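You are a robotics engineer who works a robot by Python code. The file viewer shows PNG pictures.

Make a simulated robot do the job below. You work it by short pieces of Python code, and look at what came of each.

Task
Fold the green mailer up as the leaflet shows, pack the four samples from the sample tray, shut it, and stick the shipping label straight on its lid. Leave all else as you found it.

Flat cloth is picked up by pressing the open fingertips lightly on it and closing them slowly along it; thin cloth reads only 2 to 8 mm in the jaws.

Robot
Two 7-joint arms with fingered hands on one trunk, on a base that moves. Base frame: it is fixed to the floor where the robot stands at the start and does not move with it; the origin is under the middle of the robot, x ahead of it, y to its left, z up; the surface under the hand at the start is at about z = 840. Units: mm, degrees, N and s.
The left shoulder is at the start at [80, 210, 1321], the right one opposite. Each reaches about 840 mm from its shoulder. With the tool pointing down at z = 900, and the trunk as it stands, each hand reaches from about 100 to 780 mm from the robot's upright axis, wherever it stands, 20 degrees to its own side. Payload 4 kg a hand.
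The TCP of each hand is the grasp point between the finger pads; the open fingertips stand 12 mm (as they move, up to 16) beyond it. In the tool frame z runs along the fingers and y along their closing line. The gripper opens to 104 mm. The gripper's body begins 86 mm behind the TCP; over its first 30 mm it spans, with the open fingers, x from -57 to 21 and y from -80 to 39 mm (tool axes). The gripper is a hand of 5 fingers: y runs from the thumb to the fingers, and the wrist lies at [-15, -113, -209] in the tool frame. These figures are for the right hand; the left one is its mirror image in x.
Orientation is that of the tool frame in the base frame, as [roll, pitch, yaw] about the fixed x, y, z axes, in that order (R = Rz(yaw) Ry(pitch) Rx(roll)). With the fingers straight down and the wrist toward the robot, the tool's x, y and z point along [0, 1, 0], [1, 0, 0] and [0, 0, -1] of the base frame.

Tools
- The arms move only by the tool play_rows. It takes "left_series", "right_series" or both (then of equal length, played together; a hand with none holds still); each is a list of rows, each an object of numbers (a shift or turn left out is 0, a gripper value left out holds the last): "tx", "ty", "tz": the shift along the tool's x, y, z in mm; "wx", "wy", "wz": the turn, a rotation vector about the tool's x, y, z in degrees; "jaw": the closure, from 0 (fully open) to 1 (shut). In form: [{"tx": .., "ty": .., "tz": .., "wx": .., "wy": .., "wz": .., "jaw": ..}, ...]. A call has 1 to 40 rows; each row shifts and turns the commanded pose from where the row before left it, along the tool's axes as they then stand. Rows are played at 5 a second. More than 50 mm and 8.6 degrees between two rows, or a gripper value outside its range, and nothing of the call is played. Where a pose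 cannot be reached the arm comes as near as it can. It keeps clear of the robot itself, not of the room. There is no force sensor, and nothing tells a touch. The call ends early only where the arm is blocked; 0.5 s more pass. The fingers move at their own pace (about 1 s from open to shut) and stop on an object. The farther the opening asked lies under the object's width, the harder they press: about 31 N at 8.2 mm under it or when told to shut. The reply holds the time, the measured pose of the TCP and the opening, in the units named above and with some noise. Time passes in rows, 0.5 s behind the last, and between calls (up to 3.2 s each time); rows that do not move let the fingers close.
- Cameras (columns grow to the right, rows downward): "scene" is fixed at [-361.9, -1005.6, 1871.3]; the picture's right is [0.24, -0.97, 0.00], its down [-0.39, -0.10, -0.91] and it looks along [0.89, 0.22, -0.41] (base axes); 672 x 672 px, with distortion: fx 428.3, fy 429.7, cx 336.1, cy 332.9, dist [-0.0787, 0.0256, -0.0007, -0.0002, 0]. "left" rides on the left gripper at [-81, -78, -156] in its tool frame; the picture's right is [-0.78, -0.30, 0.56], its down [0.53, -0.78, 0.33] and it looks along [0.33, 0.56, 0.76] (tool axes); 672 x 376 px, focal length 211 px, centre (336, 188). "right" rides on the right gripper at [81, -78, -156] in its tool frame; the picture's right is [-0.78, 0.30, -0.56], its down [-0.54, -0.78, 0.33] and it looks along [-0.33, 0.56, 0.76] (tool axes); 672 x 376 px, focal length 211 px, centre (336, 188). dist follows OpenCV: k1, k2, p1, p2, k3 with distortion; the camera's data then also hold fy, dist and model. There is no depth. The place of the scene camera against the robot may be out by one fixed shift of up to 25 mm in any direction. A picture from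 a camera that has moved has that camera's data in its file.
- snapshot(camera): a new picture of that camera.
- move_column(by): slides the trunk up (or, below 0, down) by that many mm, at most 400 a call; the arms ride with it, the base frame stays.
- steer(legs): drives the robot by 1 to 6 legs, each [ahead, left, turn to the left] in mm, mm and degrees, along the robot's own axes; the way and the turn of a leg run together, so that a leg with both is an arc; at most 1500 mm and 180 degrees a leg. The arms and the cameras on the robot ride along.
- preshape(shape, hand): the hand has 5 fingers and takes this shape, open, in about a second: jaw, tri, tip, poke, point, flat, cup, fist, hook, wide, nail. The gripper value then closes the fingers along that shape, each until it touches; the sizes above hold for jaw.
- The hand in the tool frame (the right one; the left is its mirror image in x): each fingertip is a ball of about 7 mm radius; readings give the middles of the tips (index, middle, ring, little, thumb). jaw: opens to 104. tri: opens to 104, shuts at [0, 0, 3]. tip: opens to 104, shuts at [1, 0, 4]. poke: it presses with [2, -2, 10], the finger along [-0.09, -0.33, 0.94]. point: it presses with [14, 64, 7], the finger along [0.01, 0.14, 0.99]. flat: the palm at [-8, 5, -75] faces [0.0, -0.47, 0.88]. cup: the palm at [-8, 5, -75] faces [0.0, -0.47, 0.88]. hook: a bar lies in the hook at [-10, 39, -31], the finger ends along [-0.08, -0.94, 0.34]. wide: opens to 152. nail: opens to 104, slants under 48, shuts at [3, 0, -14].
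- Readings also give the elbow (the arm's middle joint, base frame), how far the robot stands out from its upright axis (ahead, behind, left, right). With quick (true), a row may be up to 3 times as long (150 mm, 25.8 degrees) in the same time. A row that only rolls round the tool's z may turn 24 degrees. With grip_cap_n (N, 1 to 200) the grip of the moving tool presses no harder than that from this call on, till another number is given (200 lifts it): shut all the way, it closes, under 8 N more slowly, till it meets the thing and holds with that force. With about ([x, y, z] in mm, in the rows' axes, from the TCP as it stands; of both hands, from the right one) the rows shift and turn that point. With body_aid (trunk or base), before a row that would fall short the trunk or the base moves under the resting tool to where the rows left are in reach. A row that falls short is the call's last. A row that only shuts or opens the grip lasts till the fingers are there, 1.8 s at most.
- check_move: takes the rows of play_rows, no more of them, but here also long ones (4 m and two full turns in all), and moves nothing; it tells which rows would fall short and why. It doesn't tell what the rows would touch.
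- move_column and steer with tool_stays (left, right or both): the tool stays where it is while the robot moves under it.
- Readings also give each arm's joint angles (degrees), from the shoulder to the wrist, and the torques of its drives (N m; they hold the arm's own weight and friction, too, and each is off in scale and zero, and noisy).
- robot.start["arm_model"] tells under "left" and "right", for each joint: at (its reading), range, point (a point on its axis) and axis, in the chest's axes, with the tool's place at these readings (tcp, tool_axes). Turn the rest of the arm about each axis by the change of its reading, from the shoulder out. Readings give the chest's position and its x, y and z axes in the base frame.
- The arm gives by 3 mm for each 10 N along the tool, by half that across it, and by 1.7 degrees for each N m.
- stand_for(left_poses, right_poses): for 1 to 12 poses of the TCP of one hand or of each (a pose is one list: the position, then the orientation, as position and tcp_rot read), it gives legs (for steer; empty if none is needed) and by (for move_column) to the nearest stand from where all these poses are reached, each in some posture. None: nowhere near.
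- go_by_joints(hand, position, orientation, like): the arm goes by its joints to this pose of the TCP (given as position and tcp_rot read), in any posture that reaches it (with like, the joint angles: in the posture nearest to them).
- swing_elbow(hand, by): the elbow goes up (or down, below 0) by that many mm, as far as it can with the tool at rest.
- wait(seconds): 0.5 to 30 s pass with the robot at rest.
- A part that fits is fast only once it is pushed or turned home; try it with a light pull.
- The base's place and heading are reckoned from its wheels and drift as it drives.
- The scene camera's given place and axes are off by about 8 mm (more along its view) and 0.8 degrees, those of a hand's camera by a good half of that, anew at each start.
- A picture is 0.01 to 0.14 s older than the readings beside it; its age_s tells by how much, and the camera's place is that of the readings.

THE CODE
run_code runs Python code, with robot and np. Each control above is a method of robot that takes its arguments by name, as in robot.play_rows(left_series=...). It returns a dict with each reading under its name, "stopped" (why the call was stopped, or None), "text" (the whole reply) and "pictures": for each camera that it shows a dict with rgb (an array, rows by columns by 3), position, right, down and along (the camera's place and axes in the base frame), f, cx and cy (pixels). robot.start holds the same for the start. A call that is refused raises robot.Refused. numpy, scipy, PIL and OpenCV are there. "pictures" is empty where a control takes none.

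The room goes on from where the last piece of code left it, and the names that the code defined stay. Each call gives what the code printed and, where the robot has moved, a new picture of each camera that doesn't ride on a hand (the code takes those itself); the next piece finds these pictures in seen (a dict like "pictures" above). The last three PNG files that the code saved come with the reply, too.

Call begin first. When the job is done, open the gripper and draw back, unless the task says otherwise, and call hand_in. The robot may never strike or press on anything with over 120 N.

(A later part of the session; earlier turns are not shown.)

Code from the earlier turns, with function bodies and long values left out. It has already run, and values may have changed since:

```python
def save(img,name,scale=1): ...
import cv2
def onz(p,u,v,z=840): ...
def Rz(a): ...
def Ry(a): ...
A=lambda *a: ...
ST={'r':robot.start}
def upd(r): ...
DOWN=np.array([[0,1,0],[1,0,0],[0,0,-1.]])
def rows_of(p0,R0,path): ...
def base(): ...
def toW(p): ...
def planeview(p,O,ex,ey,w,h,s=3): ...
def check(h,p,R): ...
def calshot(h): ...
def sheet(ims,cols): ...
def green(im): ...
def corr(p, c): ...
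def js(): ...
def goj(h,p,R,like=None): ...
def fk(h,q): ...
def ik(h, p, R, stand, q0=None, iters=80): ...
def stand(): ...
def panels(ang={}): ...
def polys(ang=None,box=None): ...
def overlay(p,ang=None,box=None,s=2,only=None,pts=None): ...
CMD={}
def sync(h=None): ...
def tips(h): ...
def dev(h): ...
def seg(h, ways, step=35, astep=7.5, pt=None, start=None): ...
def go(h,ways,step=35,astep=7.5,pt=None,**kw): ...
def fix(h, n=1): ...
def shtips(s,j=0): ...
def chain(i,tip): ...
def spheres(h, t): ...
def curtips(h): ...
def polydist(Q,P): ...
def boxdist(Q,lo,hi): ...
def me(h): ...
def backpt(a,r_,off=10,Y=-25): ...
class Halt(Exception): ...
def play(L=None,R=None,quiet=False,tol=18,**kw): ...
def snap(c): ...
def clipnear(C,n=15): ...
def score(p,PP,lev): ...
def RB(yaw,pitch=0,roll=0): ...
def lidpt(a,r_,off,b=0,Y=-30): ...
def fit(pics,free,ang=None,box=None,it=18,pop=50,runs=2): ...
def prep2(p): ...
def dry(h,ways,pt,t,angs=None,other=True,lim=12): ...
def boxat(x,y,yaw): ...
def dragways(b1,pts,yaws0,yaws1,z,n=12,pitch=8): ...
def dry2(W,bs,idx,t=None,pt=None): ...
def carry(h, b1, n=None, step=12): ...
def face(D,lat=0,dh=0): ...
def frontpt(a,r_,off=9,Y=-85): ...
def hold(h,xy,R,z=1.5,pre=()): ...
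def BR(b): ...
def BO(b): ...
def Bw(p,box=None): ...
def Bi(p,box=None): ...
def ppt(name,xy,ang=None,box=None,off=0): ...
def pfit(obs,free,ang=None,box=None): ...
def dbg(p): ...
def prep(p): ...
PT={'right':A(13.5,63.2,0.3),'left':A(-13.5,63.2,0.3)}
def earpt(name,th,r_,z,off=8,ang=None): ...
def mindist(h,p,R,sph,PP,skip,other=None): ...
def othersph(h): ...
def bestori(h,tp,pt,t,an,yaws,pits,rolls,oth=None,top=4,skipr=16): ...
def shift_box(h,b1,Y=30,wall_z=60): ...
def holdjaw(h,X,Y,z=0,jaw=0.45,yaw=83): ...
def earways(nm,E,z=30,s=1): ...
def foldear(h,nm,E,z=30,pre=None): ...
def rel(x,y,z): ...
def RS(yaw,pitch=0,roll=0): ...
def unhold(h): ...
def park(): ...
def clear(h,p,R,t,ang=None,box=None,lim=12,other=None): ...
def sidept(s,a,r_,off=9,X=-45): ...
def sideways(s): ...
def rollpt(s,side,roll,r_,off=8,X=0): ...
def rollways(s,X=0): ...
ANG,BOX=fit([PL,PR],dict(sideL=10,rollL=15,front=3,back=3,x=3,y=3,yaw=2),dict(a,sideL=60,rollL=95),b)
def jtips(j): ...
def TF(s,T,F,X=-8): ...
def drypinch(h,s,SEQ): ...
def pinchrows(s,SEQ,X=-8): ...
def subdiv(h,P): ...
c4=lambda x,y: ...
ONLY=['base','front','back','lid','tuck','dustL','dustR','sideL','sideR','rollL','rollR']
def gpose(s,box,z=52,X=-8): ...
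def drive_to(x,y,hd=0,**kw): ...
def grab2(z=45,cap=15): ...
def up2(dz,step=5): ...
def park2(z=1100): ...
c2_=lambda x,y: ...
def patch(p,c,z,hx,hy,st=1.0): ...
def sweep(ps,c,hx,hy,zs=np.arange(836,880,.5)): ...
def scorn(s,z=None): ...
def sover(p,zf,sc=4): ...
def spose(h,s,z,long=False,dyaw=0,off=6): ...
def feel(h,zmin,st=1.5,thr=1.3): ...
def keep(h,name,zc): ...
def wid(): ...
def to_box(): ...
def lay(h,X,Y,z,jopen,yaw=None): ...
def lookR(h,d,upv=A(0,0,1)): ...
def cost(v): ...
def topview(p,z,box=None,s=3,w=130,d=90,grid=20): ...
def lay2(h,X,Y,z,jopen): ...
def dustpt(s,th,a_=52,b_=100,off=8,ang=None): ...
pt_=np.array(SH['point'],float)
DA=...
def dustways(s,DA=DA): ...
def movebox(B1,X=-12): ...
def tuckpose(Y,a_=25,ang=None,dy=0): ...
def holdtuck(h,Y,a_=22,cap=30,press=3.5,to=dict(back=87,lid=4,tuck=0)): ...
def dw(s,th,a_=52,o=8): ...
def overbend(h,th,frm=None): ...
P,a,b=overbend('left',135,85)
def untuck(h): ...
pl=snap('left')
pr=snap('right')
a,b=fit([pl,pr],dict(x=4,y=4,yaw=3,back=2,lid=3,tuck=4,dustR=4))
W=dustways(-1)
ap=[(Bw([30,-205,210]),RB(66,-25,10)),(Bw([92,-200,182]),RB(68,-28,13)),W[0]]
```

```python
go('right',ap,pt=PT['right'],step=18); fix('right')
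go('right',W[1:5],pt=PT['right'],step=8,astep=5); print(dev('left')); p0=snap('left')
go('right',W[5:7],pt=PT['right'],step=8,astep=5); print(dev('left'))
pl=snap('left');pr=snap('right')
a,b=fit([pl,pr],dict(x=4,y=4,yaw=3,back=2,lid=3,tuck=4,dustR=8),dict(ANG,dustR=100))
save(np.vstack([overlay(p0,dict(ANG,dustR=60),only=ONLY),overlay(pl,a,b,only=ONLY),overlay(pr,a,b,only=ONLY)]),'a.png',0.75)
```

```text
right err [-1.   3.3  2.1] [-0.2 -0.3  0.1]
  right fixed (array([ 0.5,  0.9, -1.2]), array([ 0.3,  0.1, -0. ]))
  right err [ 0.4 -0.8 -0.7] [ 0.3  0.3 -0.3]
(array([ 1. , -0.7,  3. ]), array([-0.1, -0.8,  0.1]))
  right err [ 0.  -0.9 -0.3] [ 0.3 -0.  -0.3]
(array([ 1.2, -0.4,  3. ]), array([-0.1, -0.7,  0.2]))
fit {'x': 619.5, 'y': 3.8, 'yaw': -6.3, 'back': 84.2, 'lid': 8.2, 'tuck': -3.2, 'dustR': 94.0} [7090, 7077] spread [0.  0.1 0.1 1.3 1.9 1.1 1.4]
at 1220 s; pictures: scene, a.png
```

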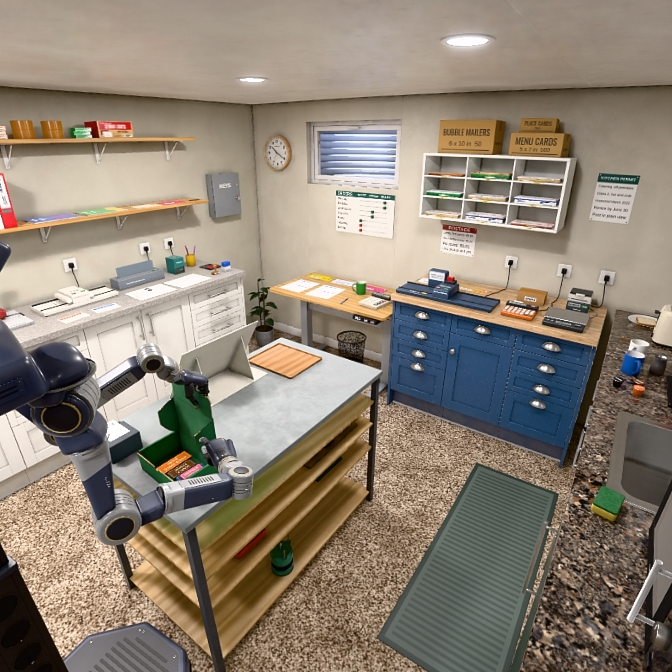

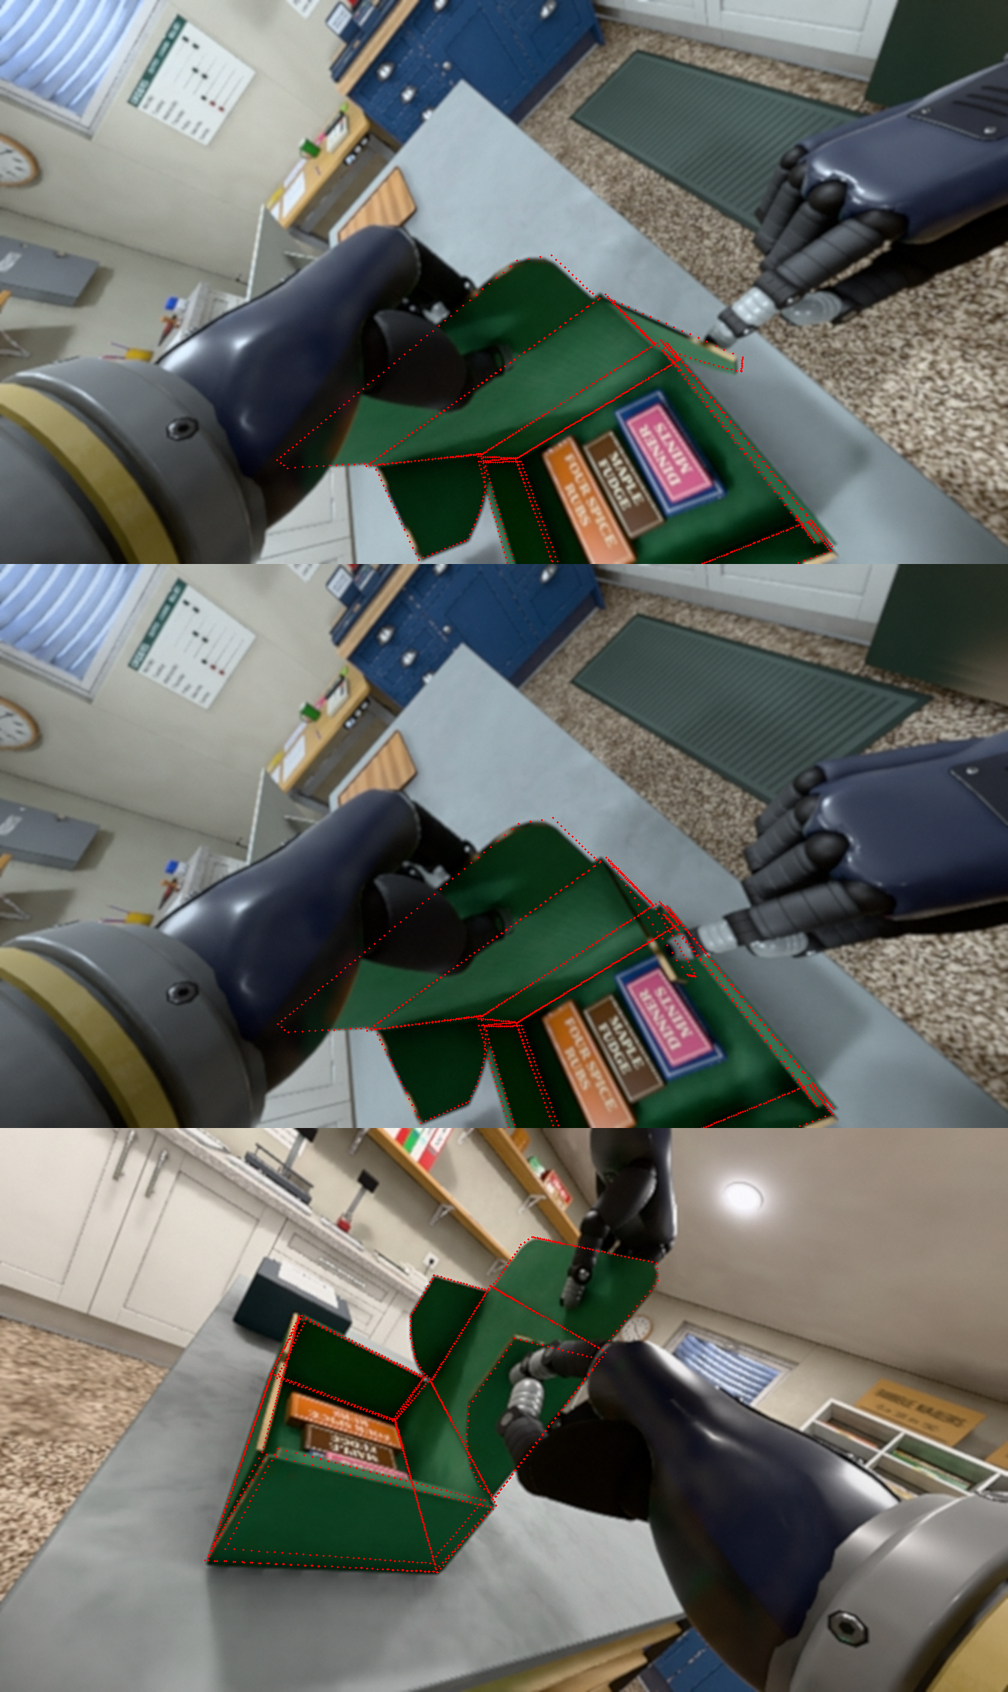

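```python
ANG.update(a);BOX.update(b)
P,a,b=overbend('right',132)
save(np.vstack([overlay(P[0],a,b,only=ONLY),overlay(P[1],a,b,only=ONLY)]),'a.png',1)
save(cv2.resize(P[0]['rgb'][140:340,340:560],None,fx=5,fy=5,interpolation=cv2.INTER_CUBIC),'b.png',1)
```

```text
right err [-0.3 -0.6  0.5] [ 0.4  0.2 -0.1]
fit {'dustR': 130.3, 'x': 618.3, 'y': 3.9, 'yaw': -5.8, 'lid': 9.5, 'back': 83.1} [8525] spread [0. 0. 0. 0. 0. 0.]
fit {'dustR': 91.0, 'x': 618.3, 'y': 3.7, 'yaw': -6.0, 'lid': 8.6, 'back': 83.7} [6591, 6576] spread [1.1 1.  0.1 0.5 0.4 0.4]
at 1224 s; pictures: scene, a.png, b.png
```

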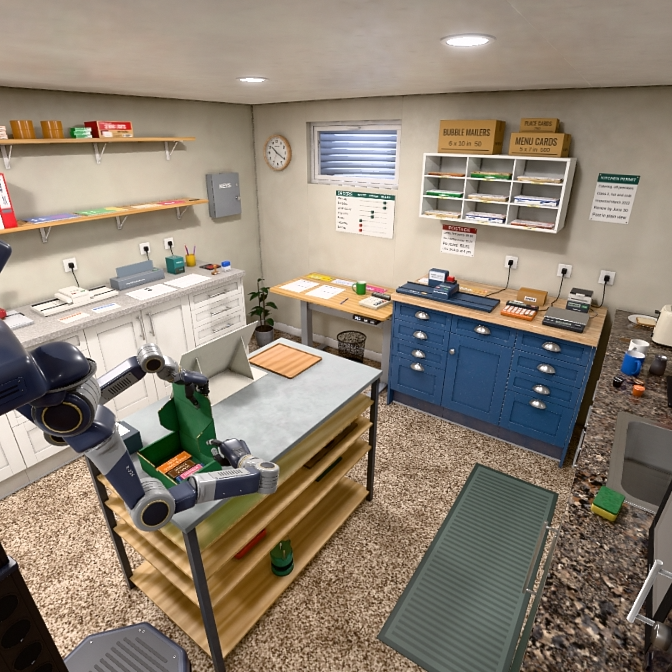

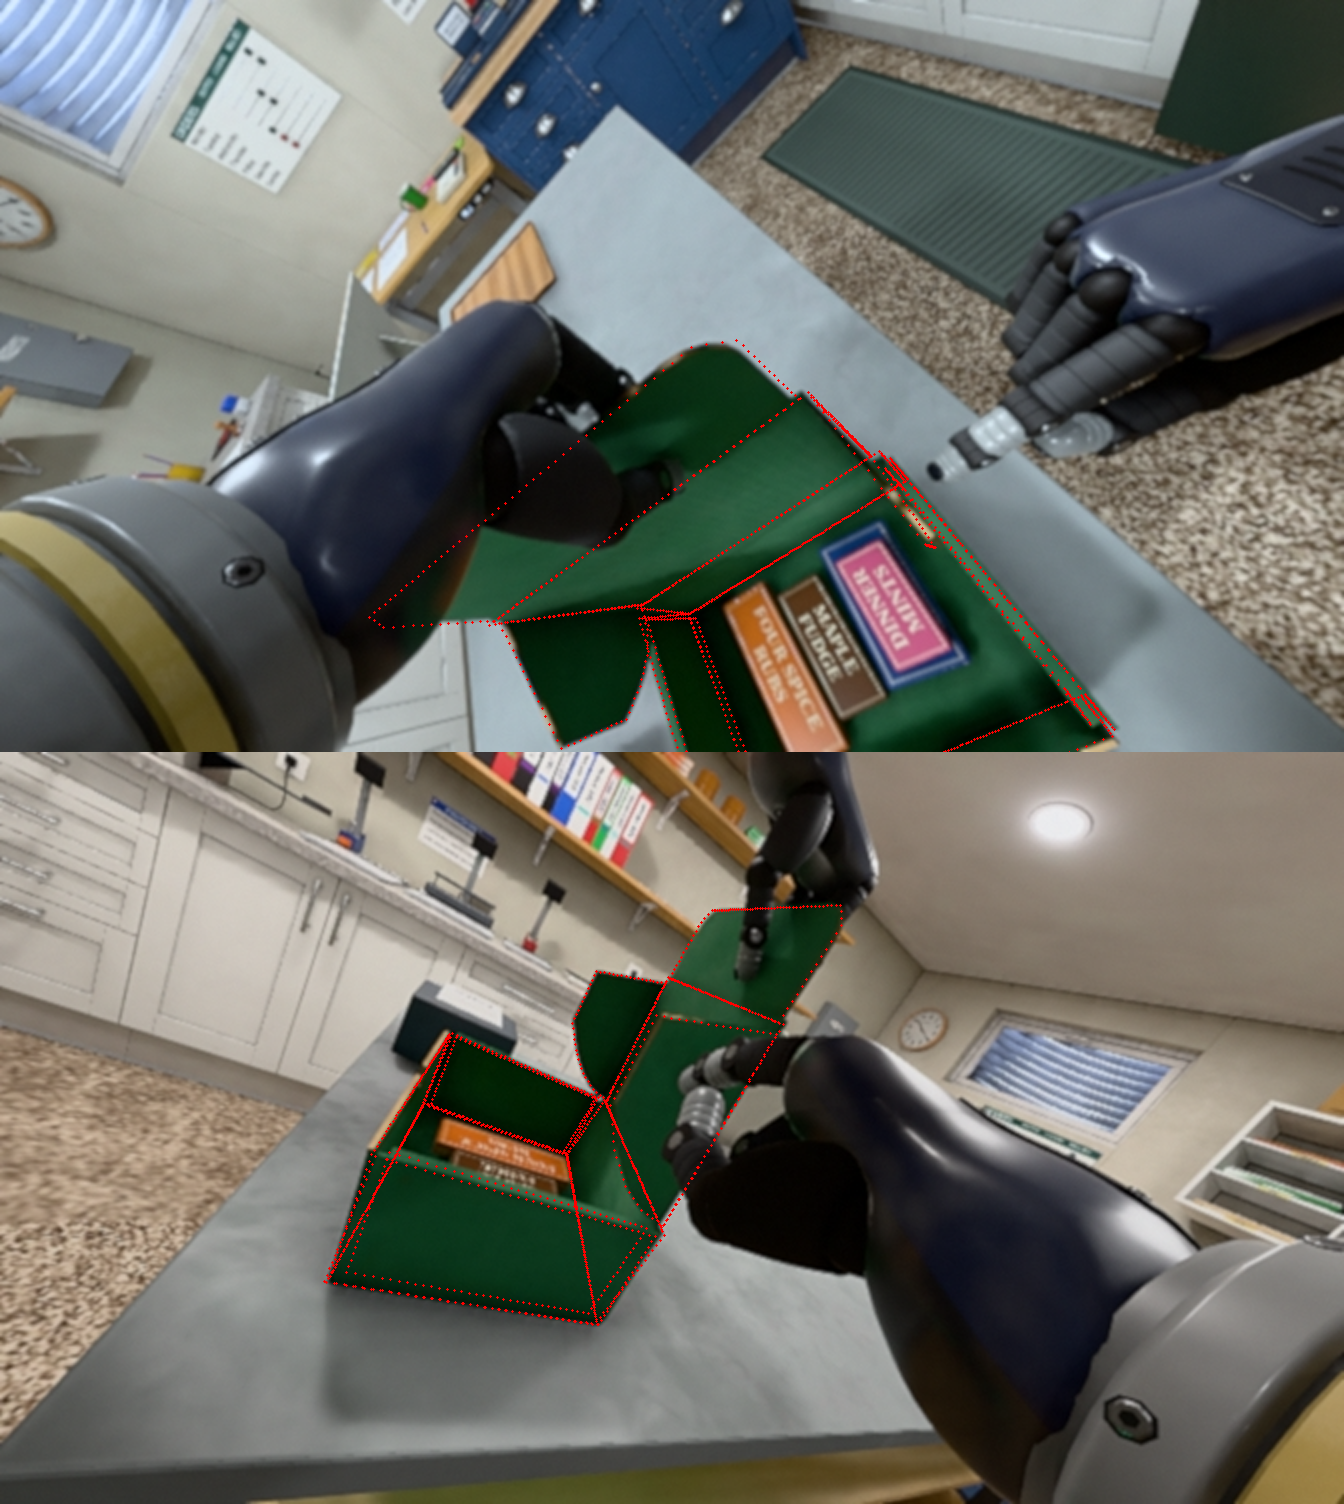

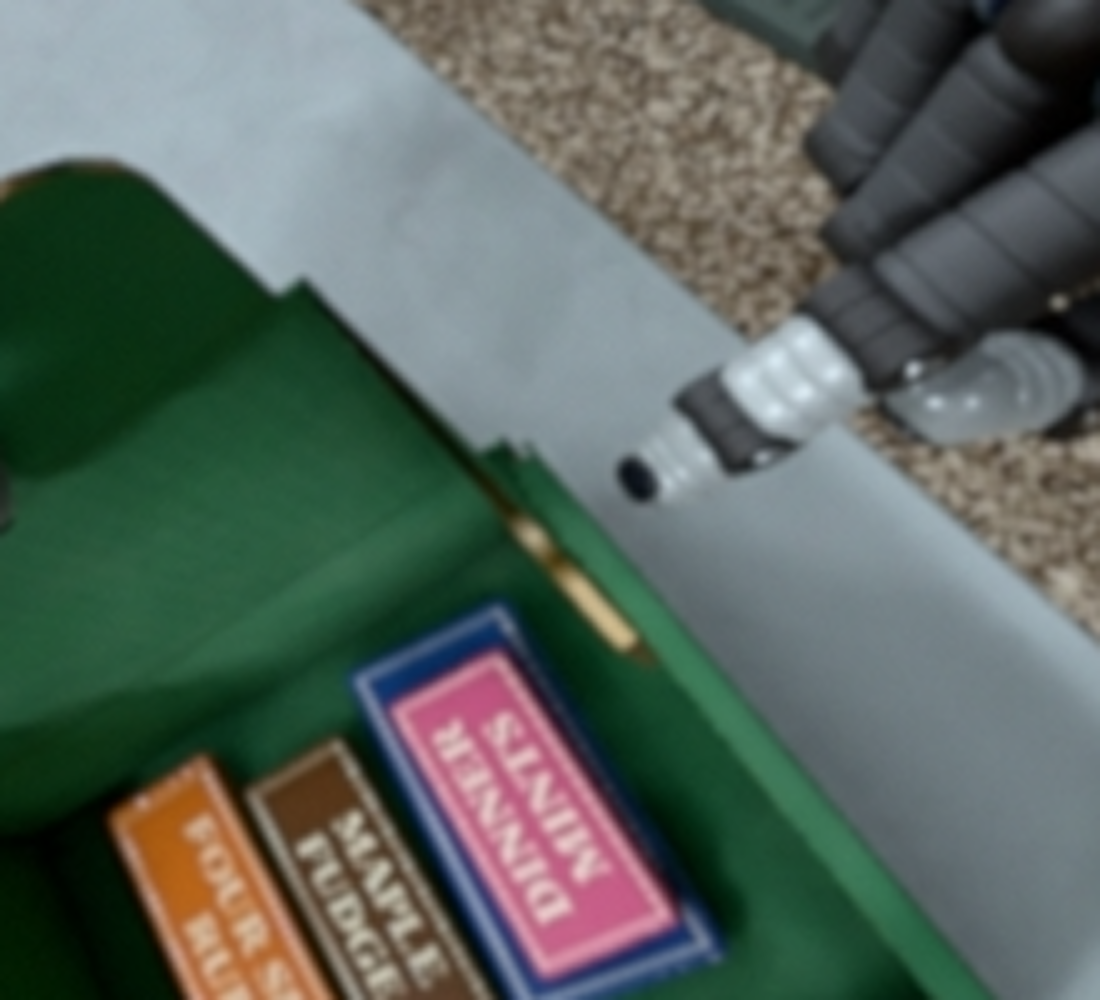

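```python
ANG.update(a);BOX.update(b); ANG.update(dustR=93,dustL=95)
go('right',[(Bw([10,-190,215]),RB(70,-35,5))],pt=PT['right'],step=20)
go('left',[(CMD['left'][0]+A(0,0,4),None)],quiet=True); go('left',[(None,None,0.6)]*3,quiet=True)
def tfold(th,a_=50,lid=None,lag=15,Y=0):
    an=dict(ANG,tuck=th); an.update(lid or {}); tot=an['back']+an['lid']+th-min(lag,th*0.4)
    R=RB(-6,0)@np.eye(3); R=Rz(BOX['yaw'])@Ry(90-tot)@Rz(-6)@DOWN
    return ppt('tuck',(a_,Y),an)-R@A(0,0,3.5),R
for cz in (1415,1340,1280):
    st=stand().copy(); st[3]=cz; q=ST['r']['left_joint angles']; out=[]
    for th in (0,20,40,60,80,100):
        p,R=tfold(th); q,e,m,el=ik('left',p,R,st,q); out.append((round(e),round(m)))
    print(cz,out,q,Bi(el))
for th in (0,40,80,100):
    p,R=tfold(th); print(th,Bi(p),clear('left',p,R,jtips(.97),dict(ANG,tuck=th),lim=25),clear('left',p,R,jtips(.6),dict(ANG,tuck=th),lim=8))
pl=snap('left');pr=snap('right')
a,b=fit([pl,pr],dict(x=2,y=2,yaw=1.5,back=2,lid=3,tuck=4))
save(np.vstack([overlay(pl,a,b,only=ONLY),overlay(pr,a,b,only=ONLY)]),'a.png',1)
```

```text
right err [-0.1  1.7 -1.8] [ 0.3  0.2 -0.3]
1415 [(0, 32), (0, 45), (0, 42), (0, 47), (0, 32), (0, 30)] [  26.4   20.  -102.4   51.6 -117.5  -85.1  139.3] [-336.   217.7  293.8]
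1340 [(0, 21), (0, 32), (0, 35), (0, 36), (0, 45), (0, 8)] [ -56.5   -3.6   18.5   73.  -155.7  -58.9  146.6] [-441.5  163.   200.8]
1280 [(0, 18), (0, 27), (0, 32), (0, 29), (0, 40), (0, 15)] [ -64.8   -6.3   25.3   86.5 -149.2  -49.4  138.8] [-446.8  176.4  142.7]
0 [ 77.1  -0.  280.4] {'tuck': ('index2', 0)} {}
40 [ 44.   0. 267.] {'tuck': ('index2', -1)} {}
80 [ 26.5   0.  235. ] {'tuck': ('index2', -1)} {}
100 [ 26.9   0.  216.5] {'tuck': ('index2', -1)} {}
fit {'x': 620.4, 'y': 2.3, 'yaw': -6.5, 'back': 86.2, 'lid': 5.6, 'tuck': -2.5} [5687, 5671] spread [0.  0.1 0.  0.6 1.  1.4]
at 1229 s; pictures: scene, a.png
```

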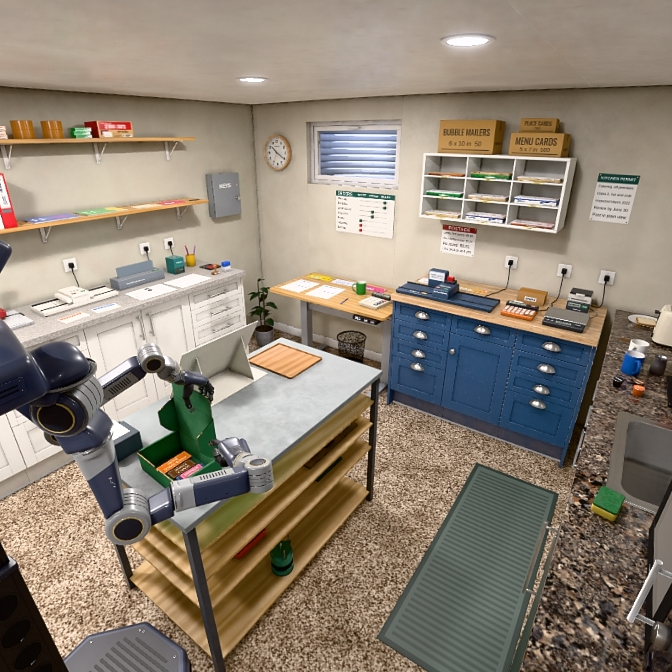

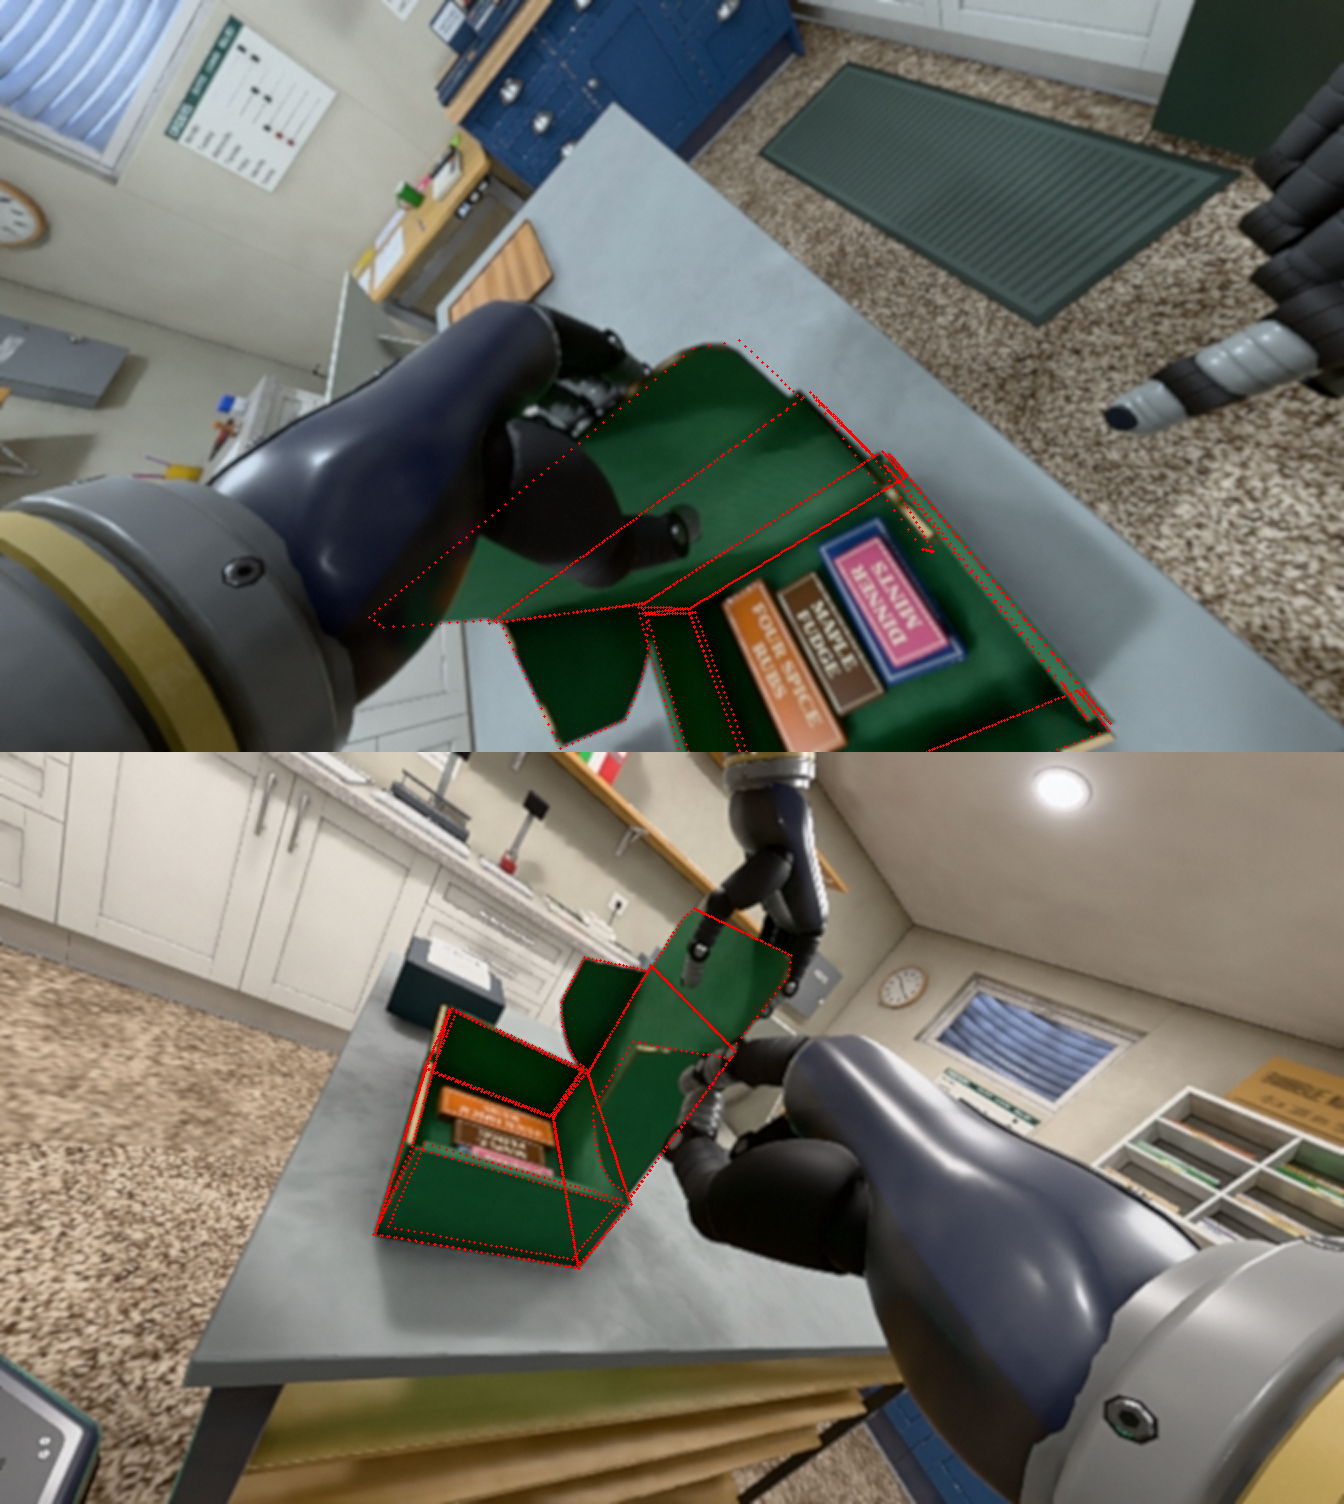

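```python
ANG.update(a);BOX.update(b); ANG['tuck']=-1
go('left',[(CMD['left'][0]+A(0,0,85),None),(Bw([40,0,340]),RB(-6))],step=20)
go('right',[(Bw([-20,-215,200]),RB(60,-30,0))],pt=PT['right'],step=20)
face(520,-110,8); upd(robot.move_column(by=-45)); sync()
p,R=tfold(-1)
play(L=seg('left',[(Bw([0,0,330]),R),(p+A(0,0,50),R,0.6)],step=20),R=seg('right',[(Bw([0,-215,190]),RB(65,-35,0))],pt=PT['right'],step=20))
pl=snap('left');pr=snap('right')
a,b=fit([pl,pr],dict(x=4,y=4,yaw=1.5,back=2,lid=3,tuck=3)); ANG.update(a);BOX.update(b)
save(np.vstack([overlay(pl,a,b,only=ONLY),overlay(pr,a,b,only=ONLY)]),'a.png',1)
Wt=[tfold(t) for t in range(0,101,10)]
c=robot.check_move(left_series=rows_of(*CMD['left'],seg('left',Wt,step=20,astep=6))); print(c['text'][:400])
```

```text
left err [-0.4 -0.7 -0.2] [-0.1 -0.5  0.3]
  right err [-0.6  1.9 -1.8] [ 0.1  0.3 -0.5]
base [ 86.9 -52.3   1.3] None
  left err [ 1.5  2.9 -0.7] [ 0.   0.3 -0.3]
  right err [ 1.8  0.9 -0.5] [ 0.  -0.  -0.4]
fit {'x': 618.5, 'y': -0.4, 'yaw': -6.3, 'back': 86.4, 'lid': 4.0, 'tuck': -0.2} [5836, 5830] spread [0.3 0.2 0.1 0.5 0.6 0. ]
every row is in reach
left fingertips at the last pose, as now bent (base frame): [[604.0, -246.0, 1085.0], [612.0, -231.0, 1087.0], [616.0, -215.0, 1089.0], [612.0, -197.0, 1094.0], [604.0, -233.0, 1029.0]]
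at 1237 s; pictures: scene, a.png
```

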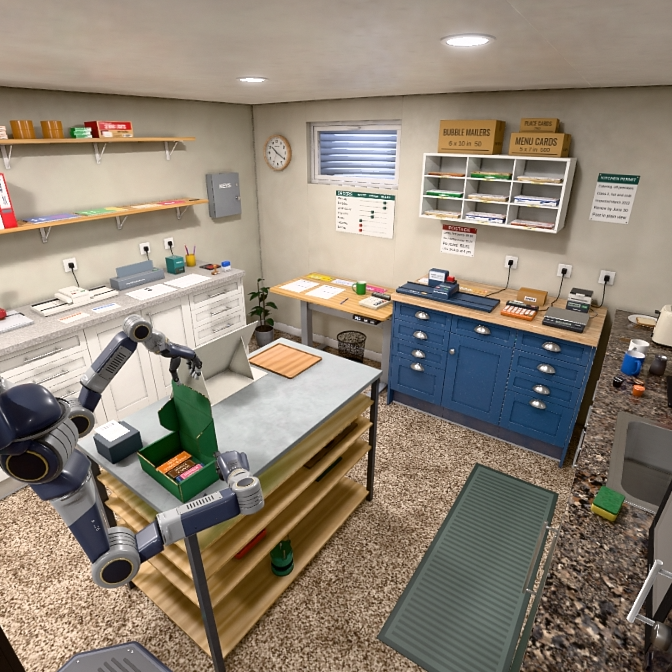

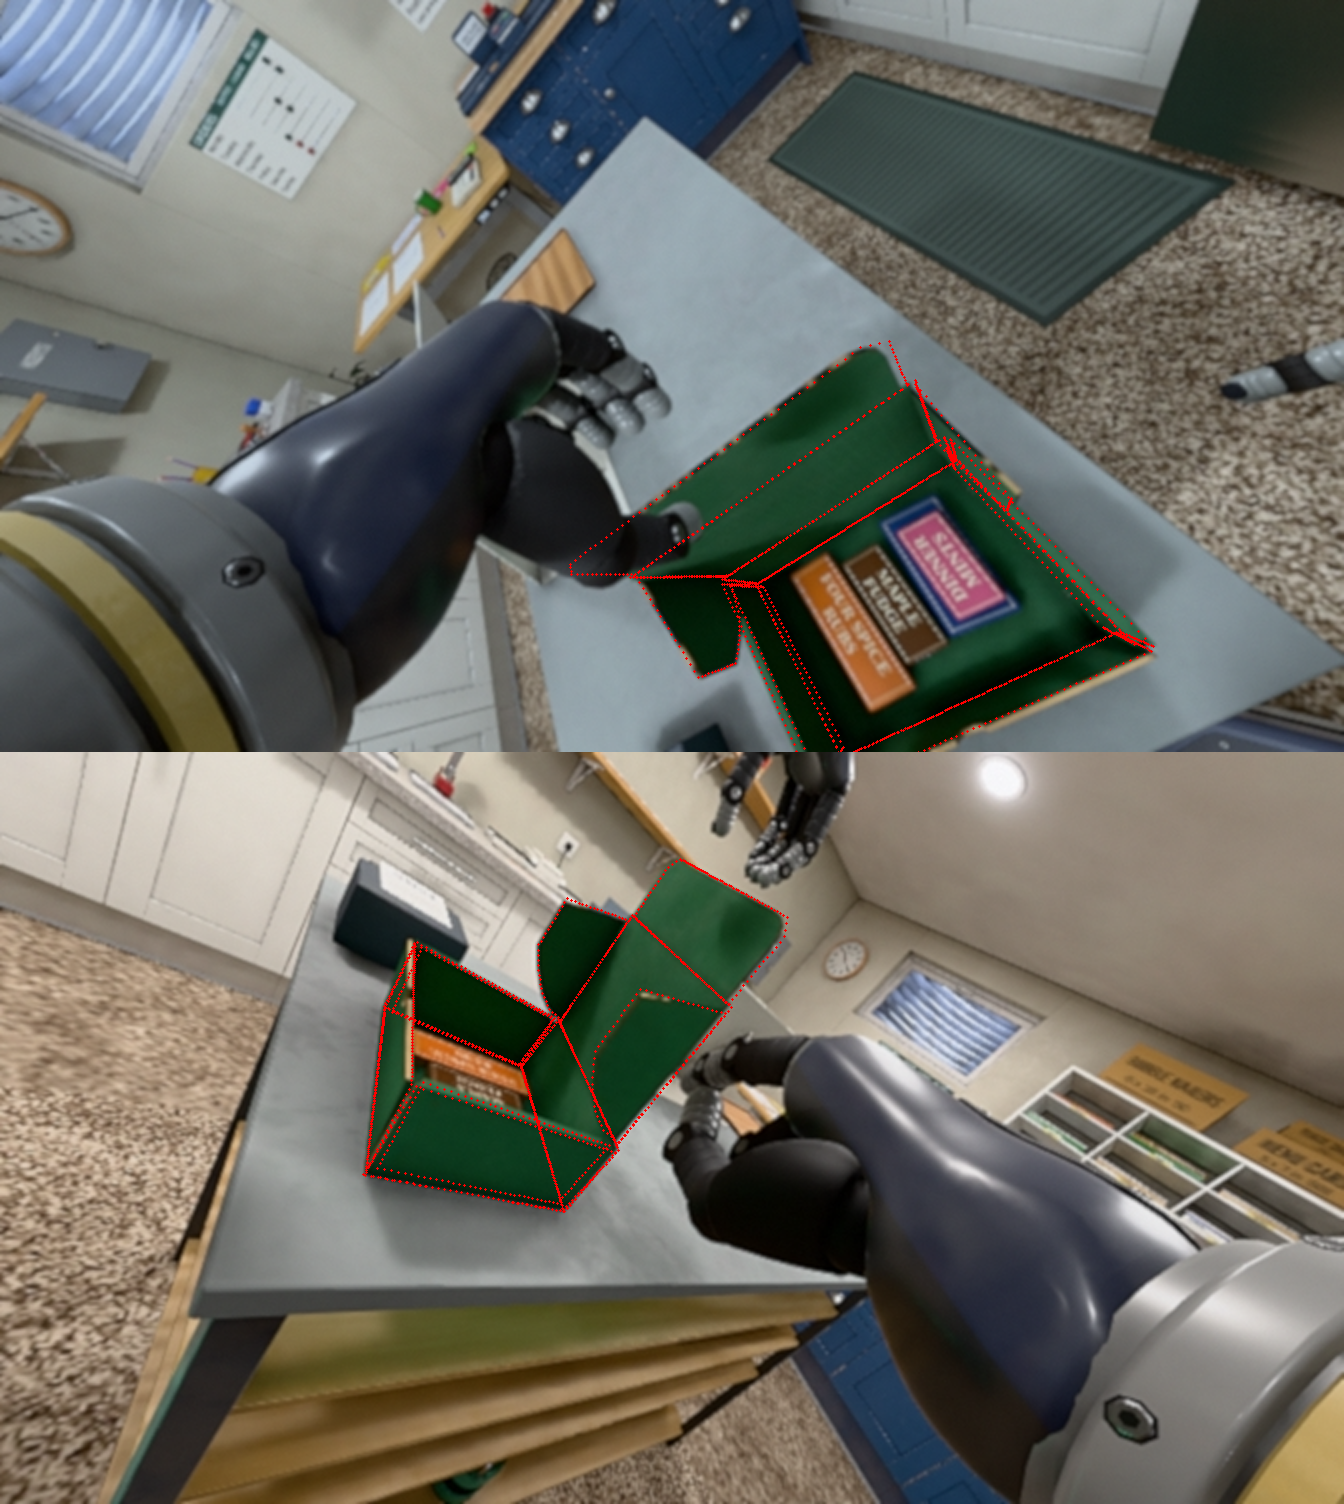

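```python
fit([pl,pr],dict(dustL=6,dustR=6),runs=3)
p,R=tfold(0)
go('left',[(p+A(0,0,25),R)],step=15,quiet=True); fix('left'); go('left',[(p,R)],step=10)
go('left',[(None,None,1.0)]*5,grip_cap_n=30); go('left',[(p-A(0,0,3.5),R)])
go('right',[dw(-1,70)],pt=PT['right'],step=15); fix('right')
P,a,b=overbend('right',139,85)
save(np.vstack([overlay(P[0],a,b,only=ONLY),overlay(P[1],a,b,only=ONLY)]),'a.png',1)
```

```text
fit {'dustL': 96.9, 'dustR': 91.8} [5853, 5852, 5851] spread [1.3 0.4]
  left fixed (array([-1.2, -0.8,  0.1]), array([ 0.2,  0.2, -0. ]))
  left err [ 0.5 -2.  -0.4] [ 0.1  0.2 -0. ]
  left err [ 0.5 -1.9 -0.6] [ 0.1  0.2 -0.1]
  left err [ 0.3 -0.6  3.3] [ 0.2 -0.  -0.2]
  right err [ 0.9 -0.2 -0.7] [-0.1  0.1 -0.3]
  right fixed (array([-0.3, -0.1,  0.6]), array([-0.1,  0.2,  0.1]))
  right err [-2.3 -0.1  1.8] [ 0.3 -0.3  0.3]
fit {'dustR': 131.3, 'x': 618.7, 'y': 1.1, 'yaw': -5.8, 'lid': 8.1, 'back': 83.5} [9184] spread [0. 0. 0. 0. 0. 0.]
fit {'dustR': 106.1, 'x': 618.5, 'y': 0.5, 'yaw': -6.0, 'lid': 6.9, 'back': 84.3} [6767, 6767] spread [0.7 0.1 0.  0.  0.3 0.2]
at 1251 s; pictures: scene, a.png
```

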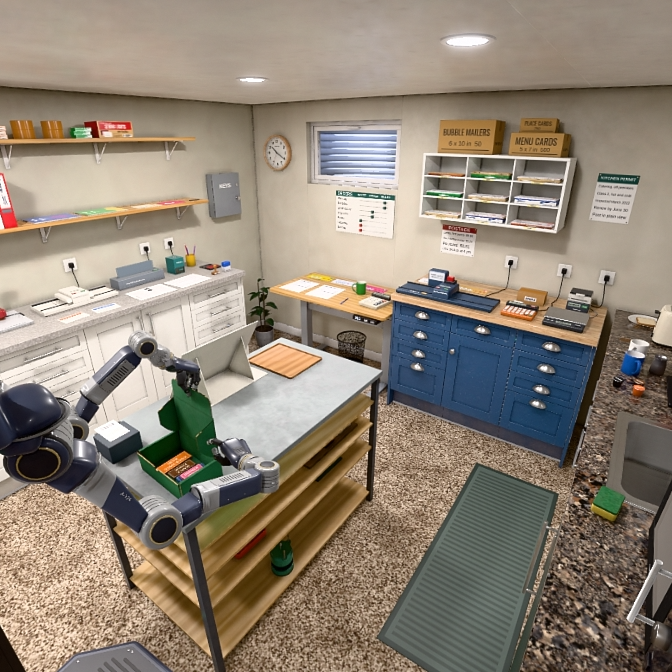

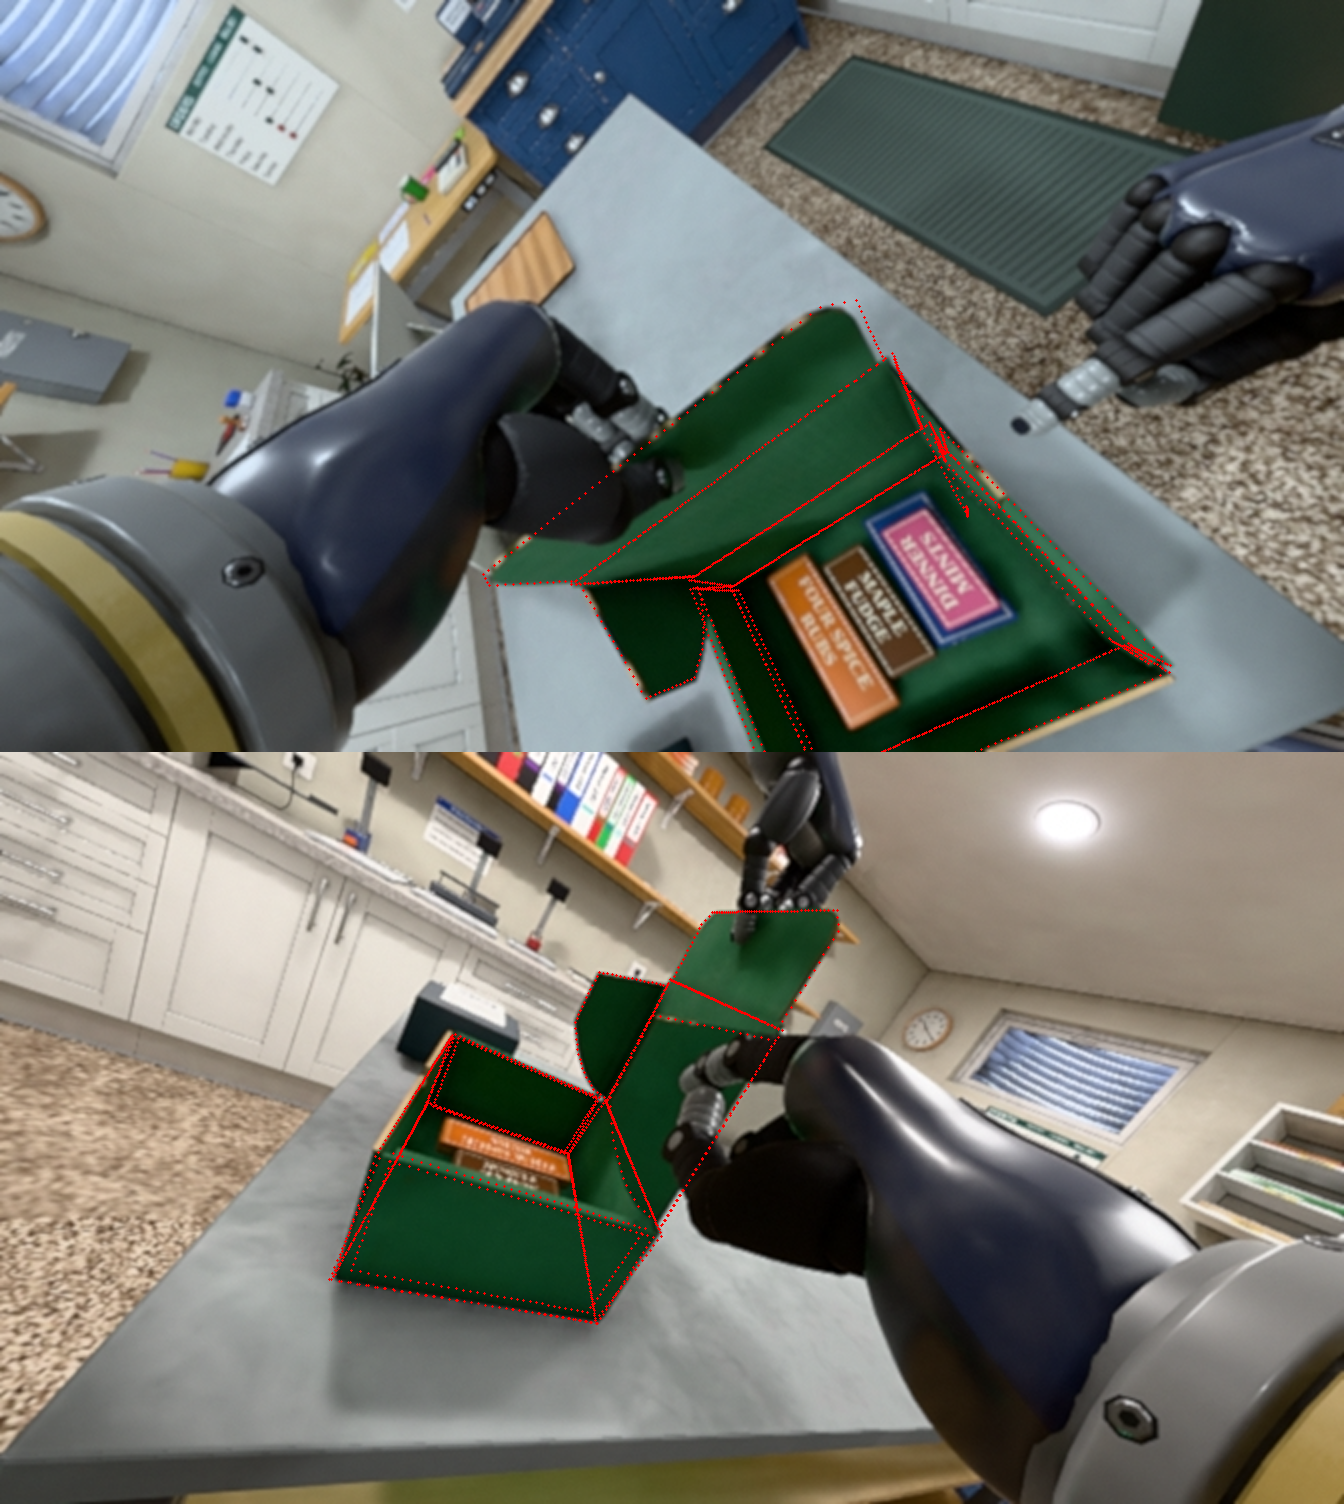

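```python
ANG.update(a);BOX.update(b);ANG['dustR']=92
im=cv2.resize(P[0]['rgb'][160:280,420:540],None,fx=8,fy=8,interpolation=cv2.INTER_CUBIC); save(im,'a.png',1)
zt=ppt('dustR',(69,120))[2]; zr=ppt('lid',(148.5,-112))[2]
print(Bi(onz(P[0],1002/2-.25,495/2-.25,zt)),Bi(onz(P[0],893/2-.25,360/2-.25,zr)),Bi(ppt('dustR',(69,120))))
zt=ppt('dustL',(69,-120))[2]
print(Bi(onz(P[0],649/2-.25,698/2-.25,zt)),Bi(onz(P[0],583/2-.25,585/2-.25,zr)),Bi(ppt('dustL',(69,-120))))
```

```text
[  12.4 -106.5  197. ] [  78.  -109.9  227.1] [  12.6 -109.1  197. ]
[ 12.2 103.2 197. ] [ 76.1 102.8 227.1] [ 12.9 105.5 197. ]
at 1251 s; pictures: a.png
```

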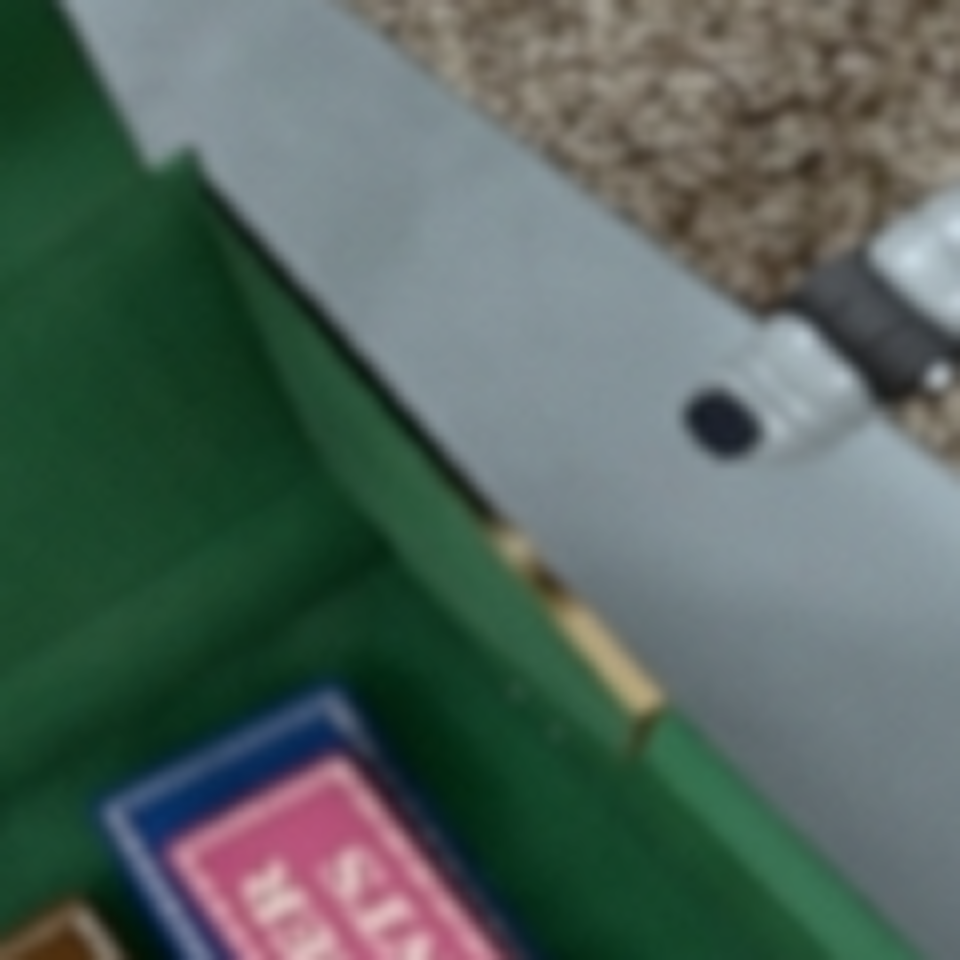

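```python
ANG.update(dustR=93,dustL=95,back=85,lid=5)
go('right',[(Bw([0,-215,190]),RB(65,-35,0))],pt=PT['right'],step=20)
go('left',[(tfold(t)[0]-A(0,0,2),tfold(t)[1]) for t in range(10,51,10)],step=8,astep=4)
pl=snap('left');pr=snap('right')
a,b=fit([pl,pr],dict(x=3,y=3,yaw=2,back=3,lid=5,tuck=10),dict(ANG,tuck=48))
save(np.vstack([overlay(pl,a,b,only=ONLY),overlay(pr,a,b,only=ONLY)]),'a.png',1); print(ST['r']['left_joint angles'])
```

```text
right err [ 0.3  0.8 -0.3] [ 0.2 -0.3  0.3]
  left err [-2.6 -1.4  3.7] [ 0.1  0.1 -0.1]
fit {'x': 637.6, 'y': 1.8, 'yaw': -5.1, 'back': 79.3, 'lid': 28.2, 'tuck': 11.3} [5521, 5512] spread [0.8 0.8 0.2 0.7 0.4 0.5]
[-19.5, 12.8, -4.3, 101.4, -16.4, -44.1, 13.1]
at 1256 s; pictures: scene, a.png
```

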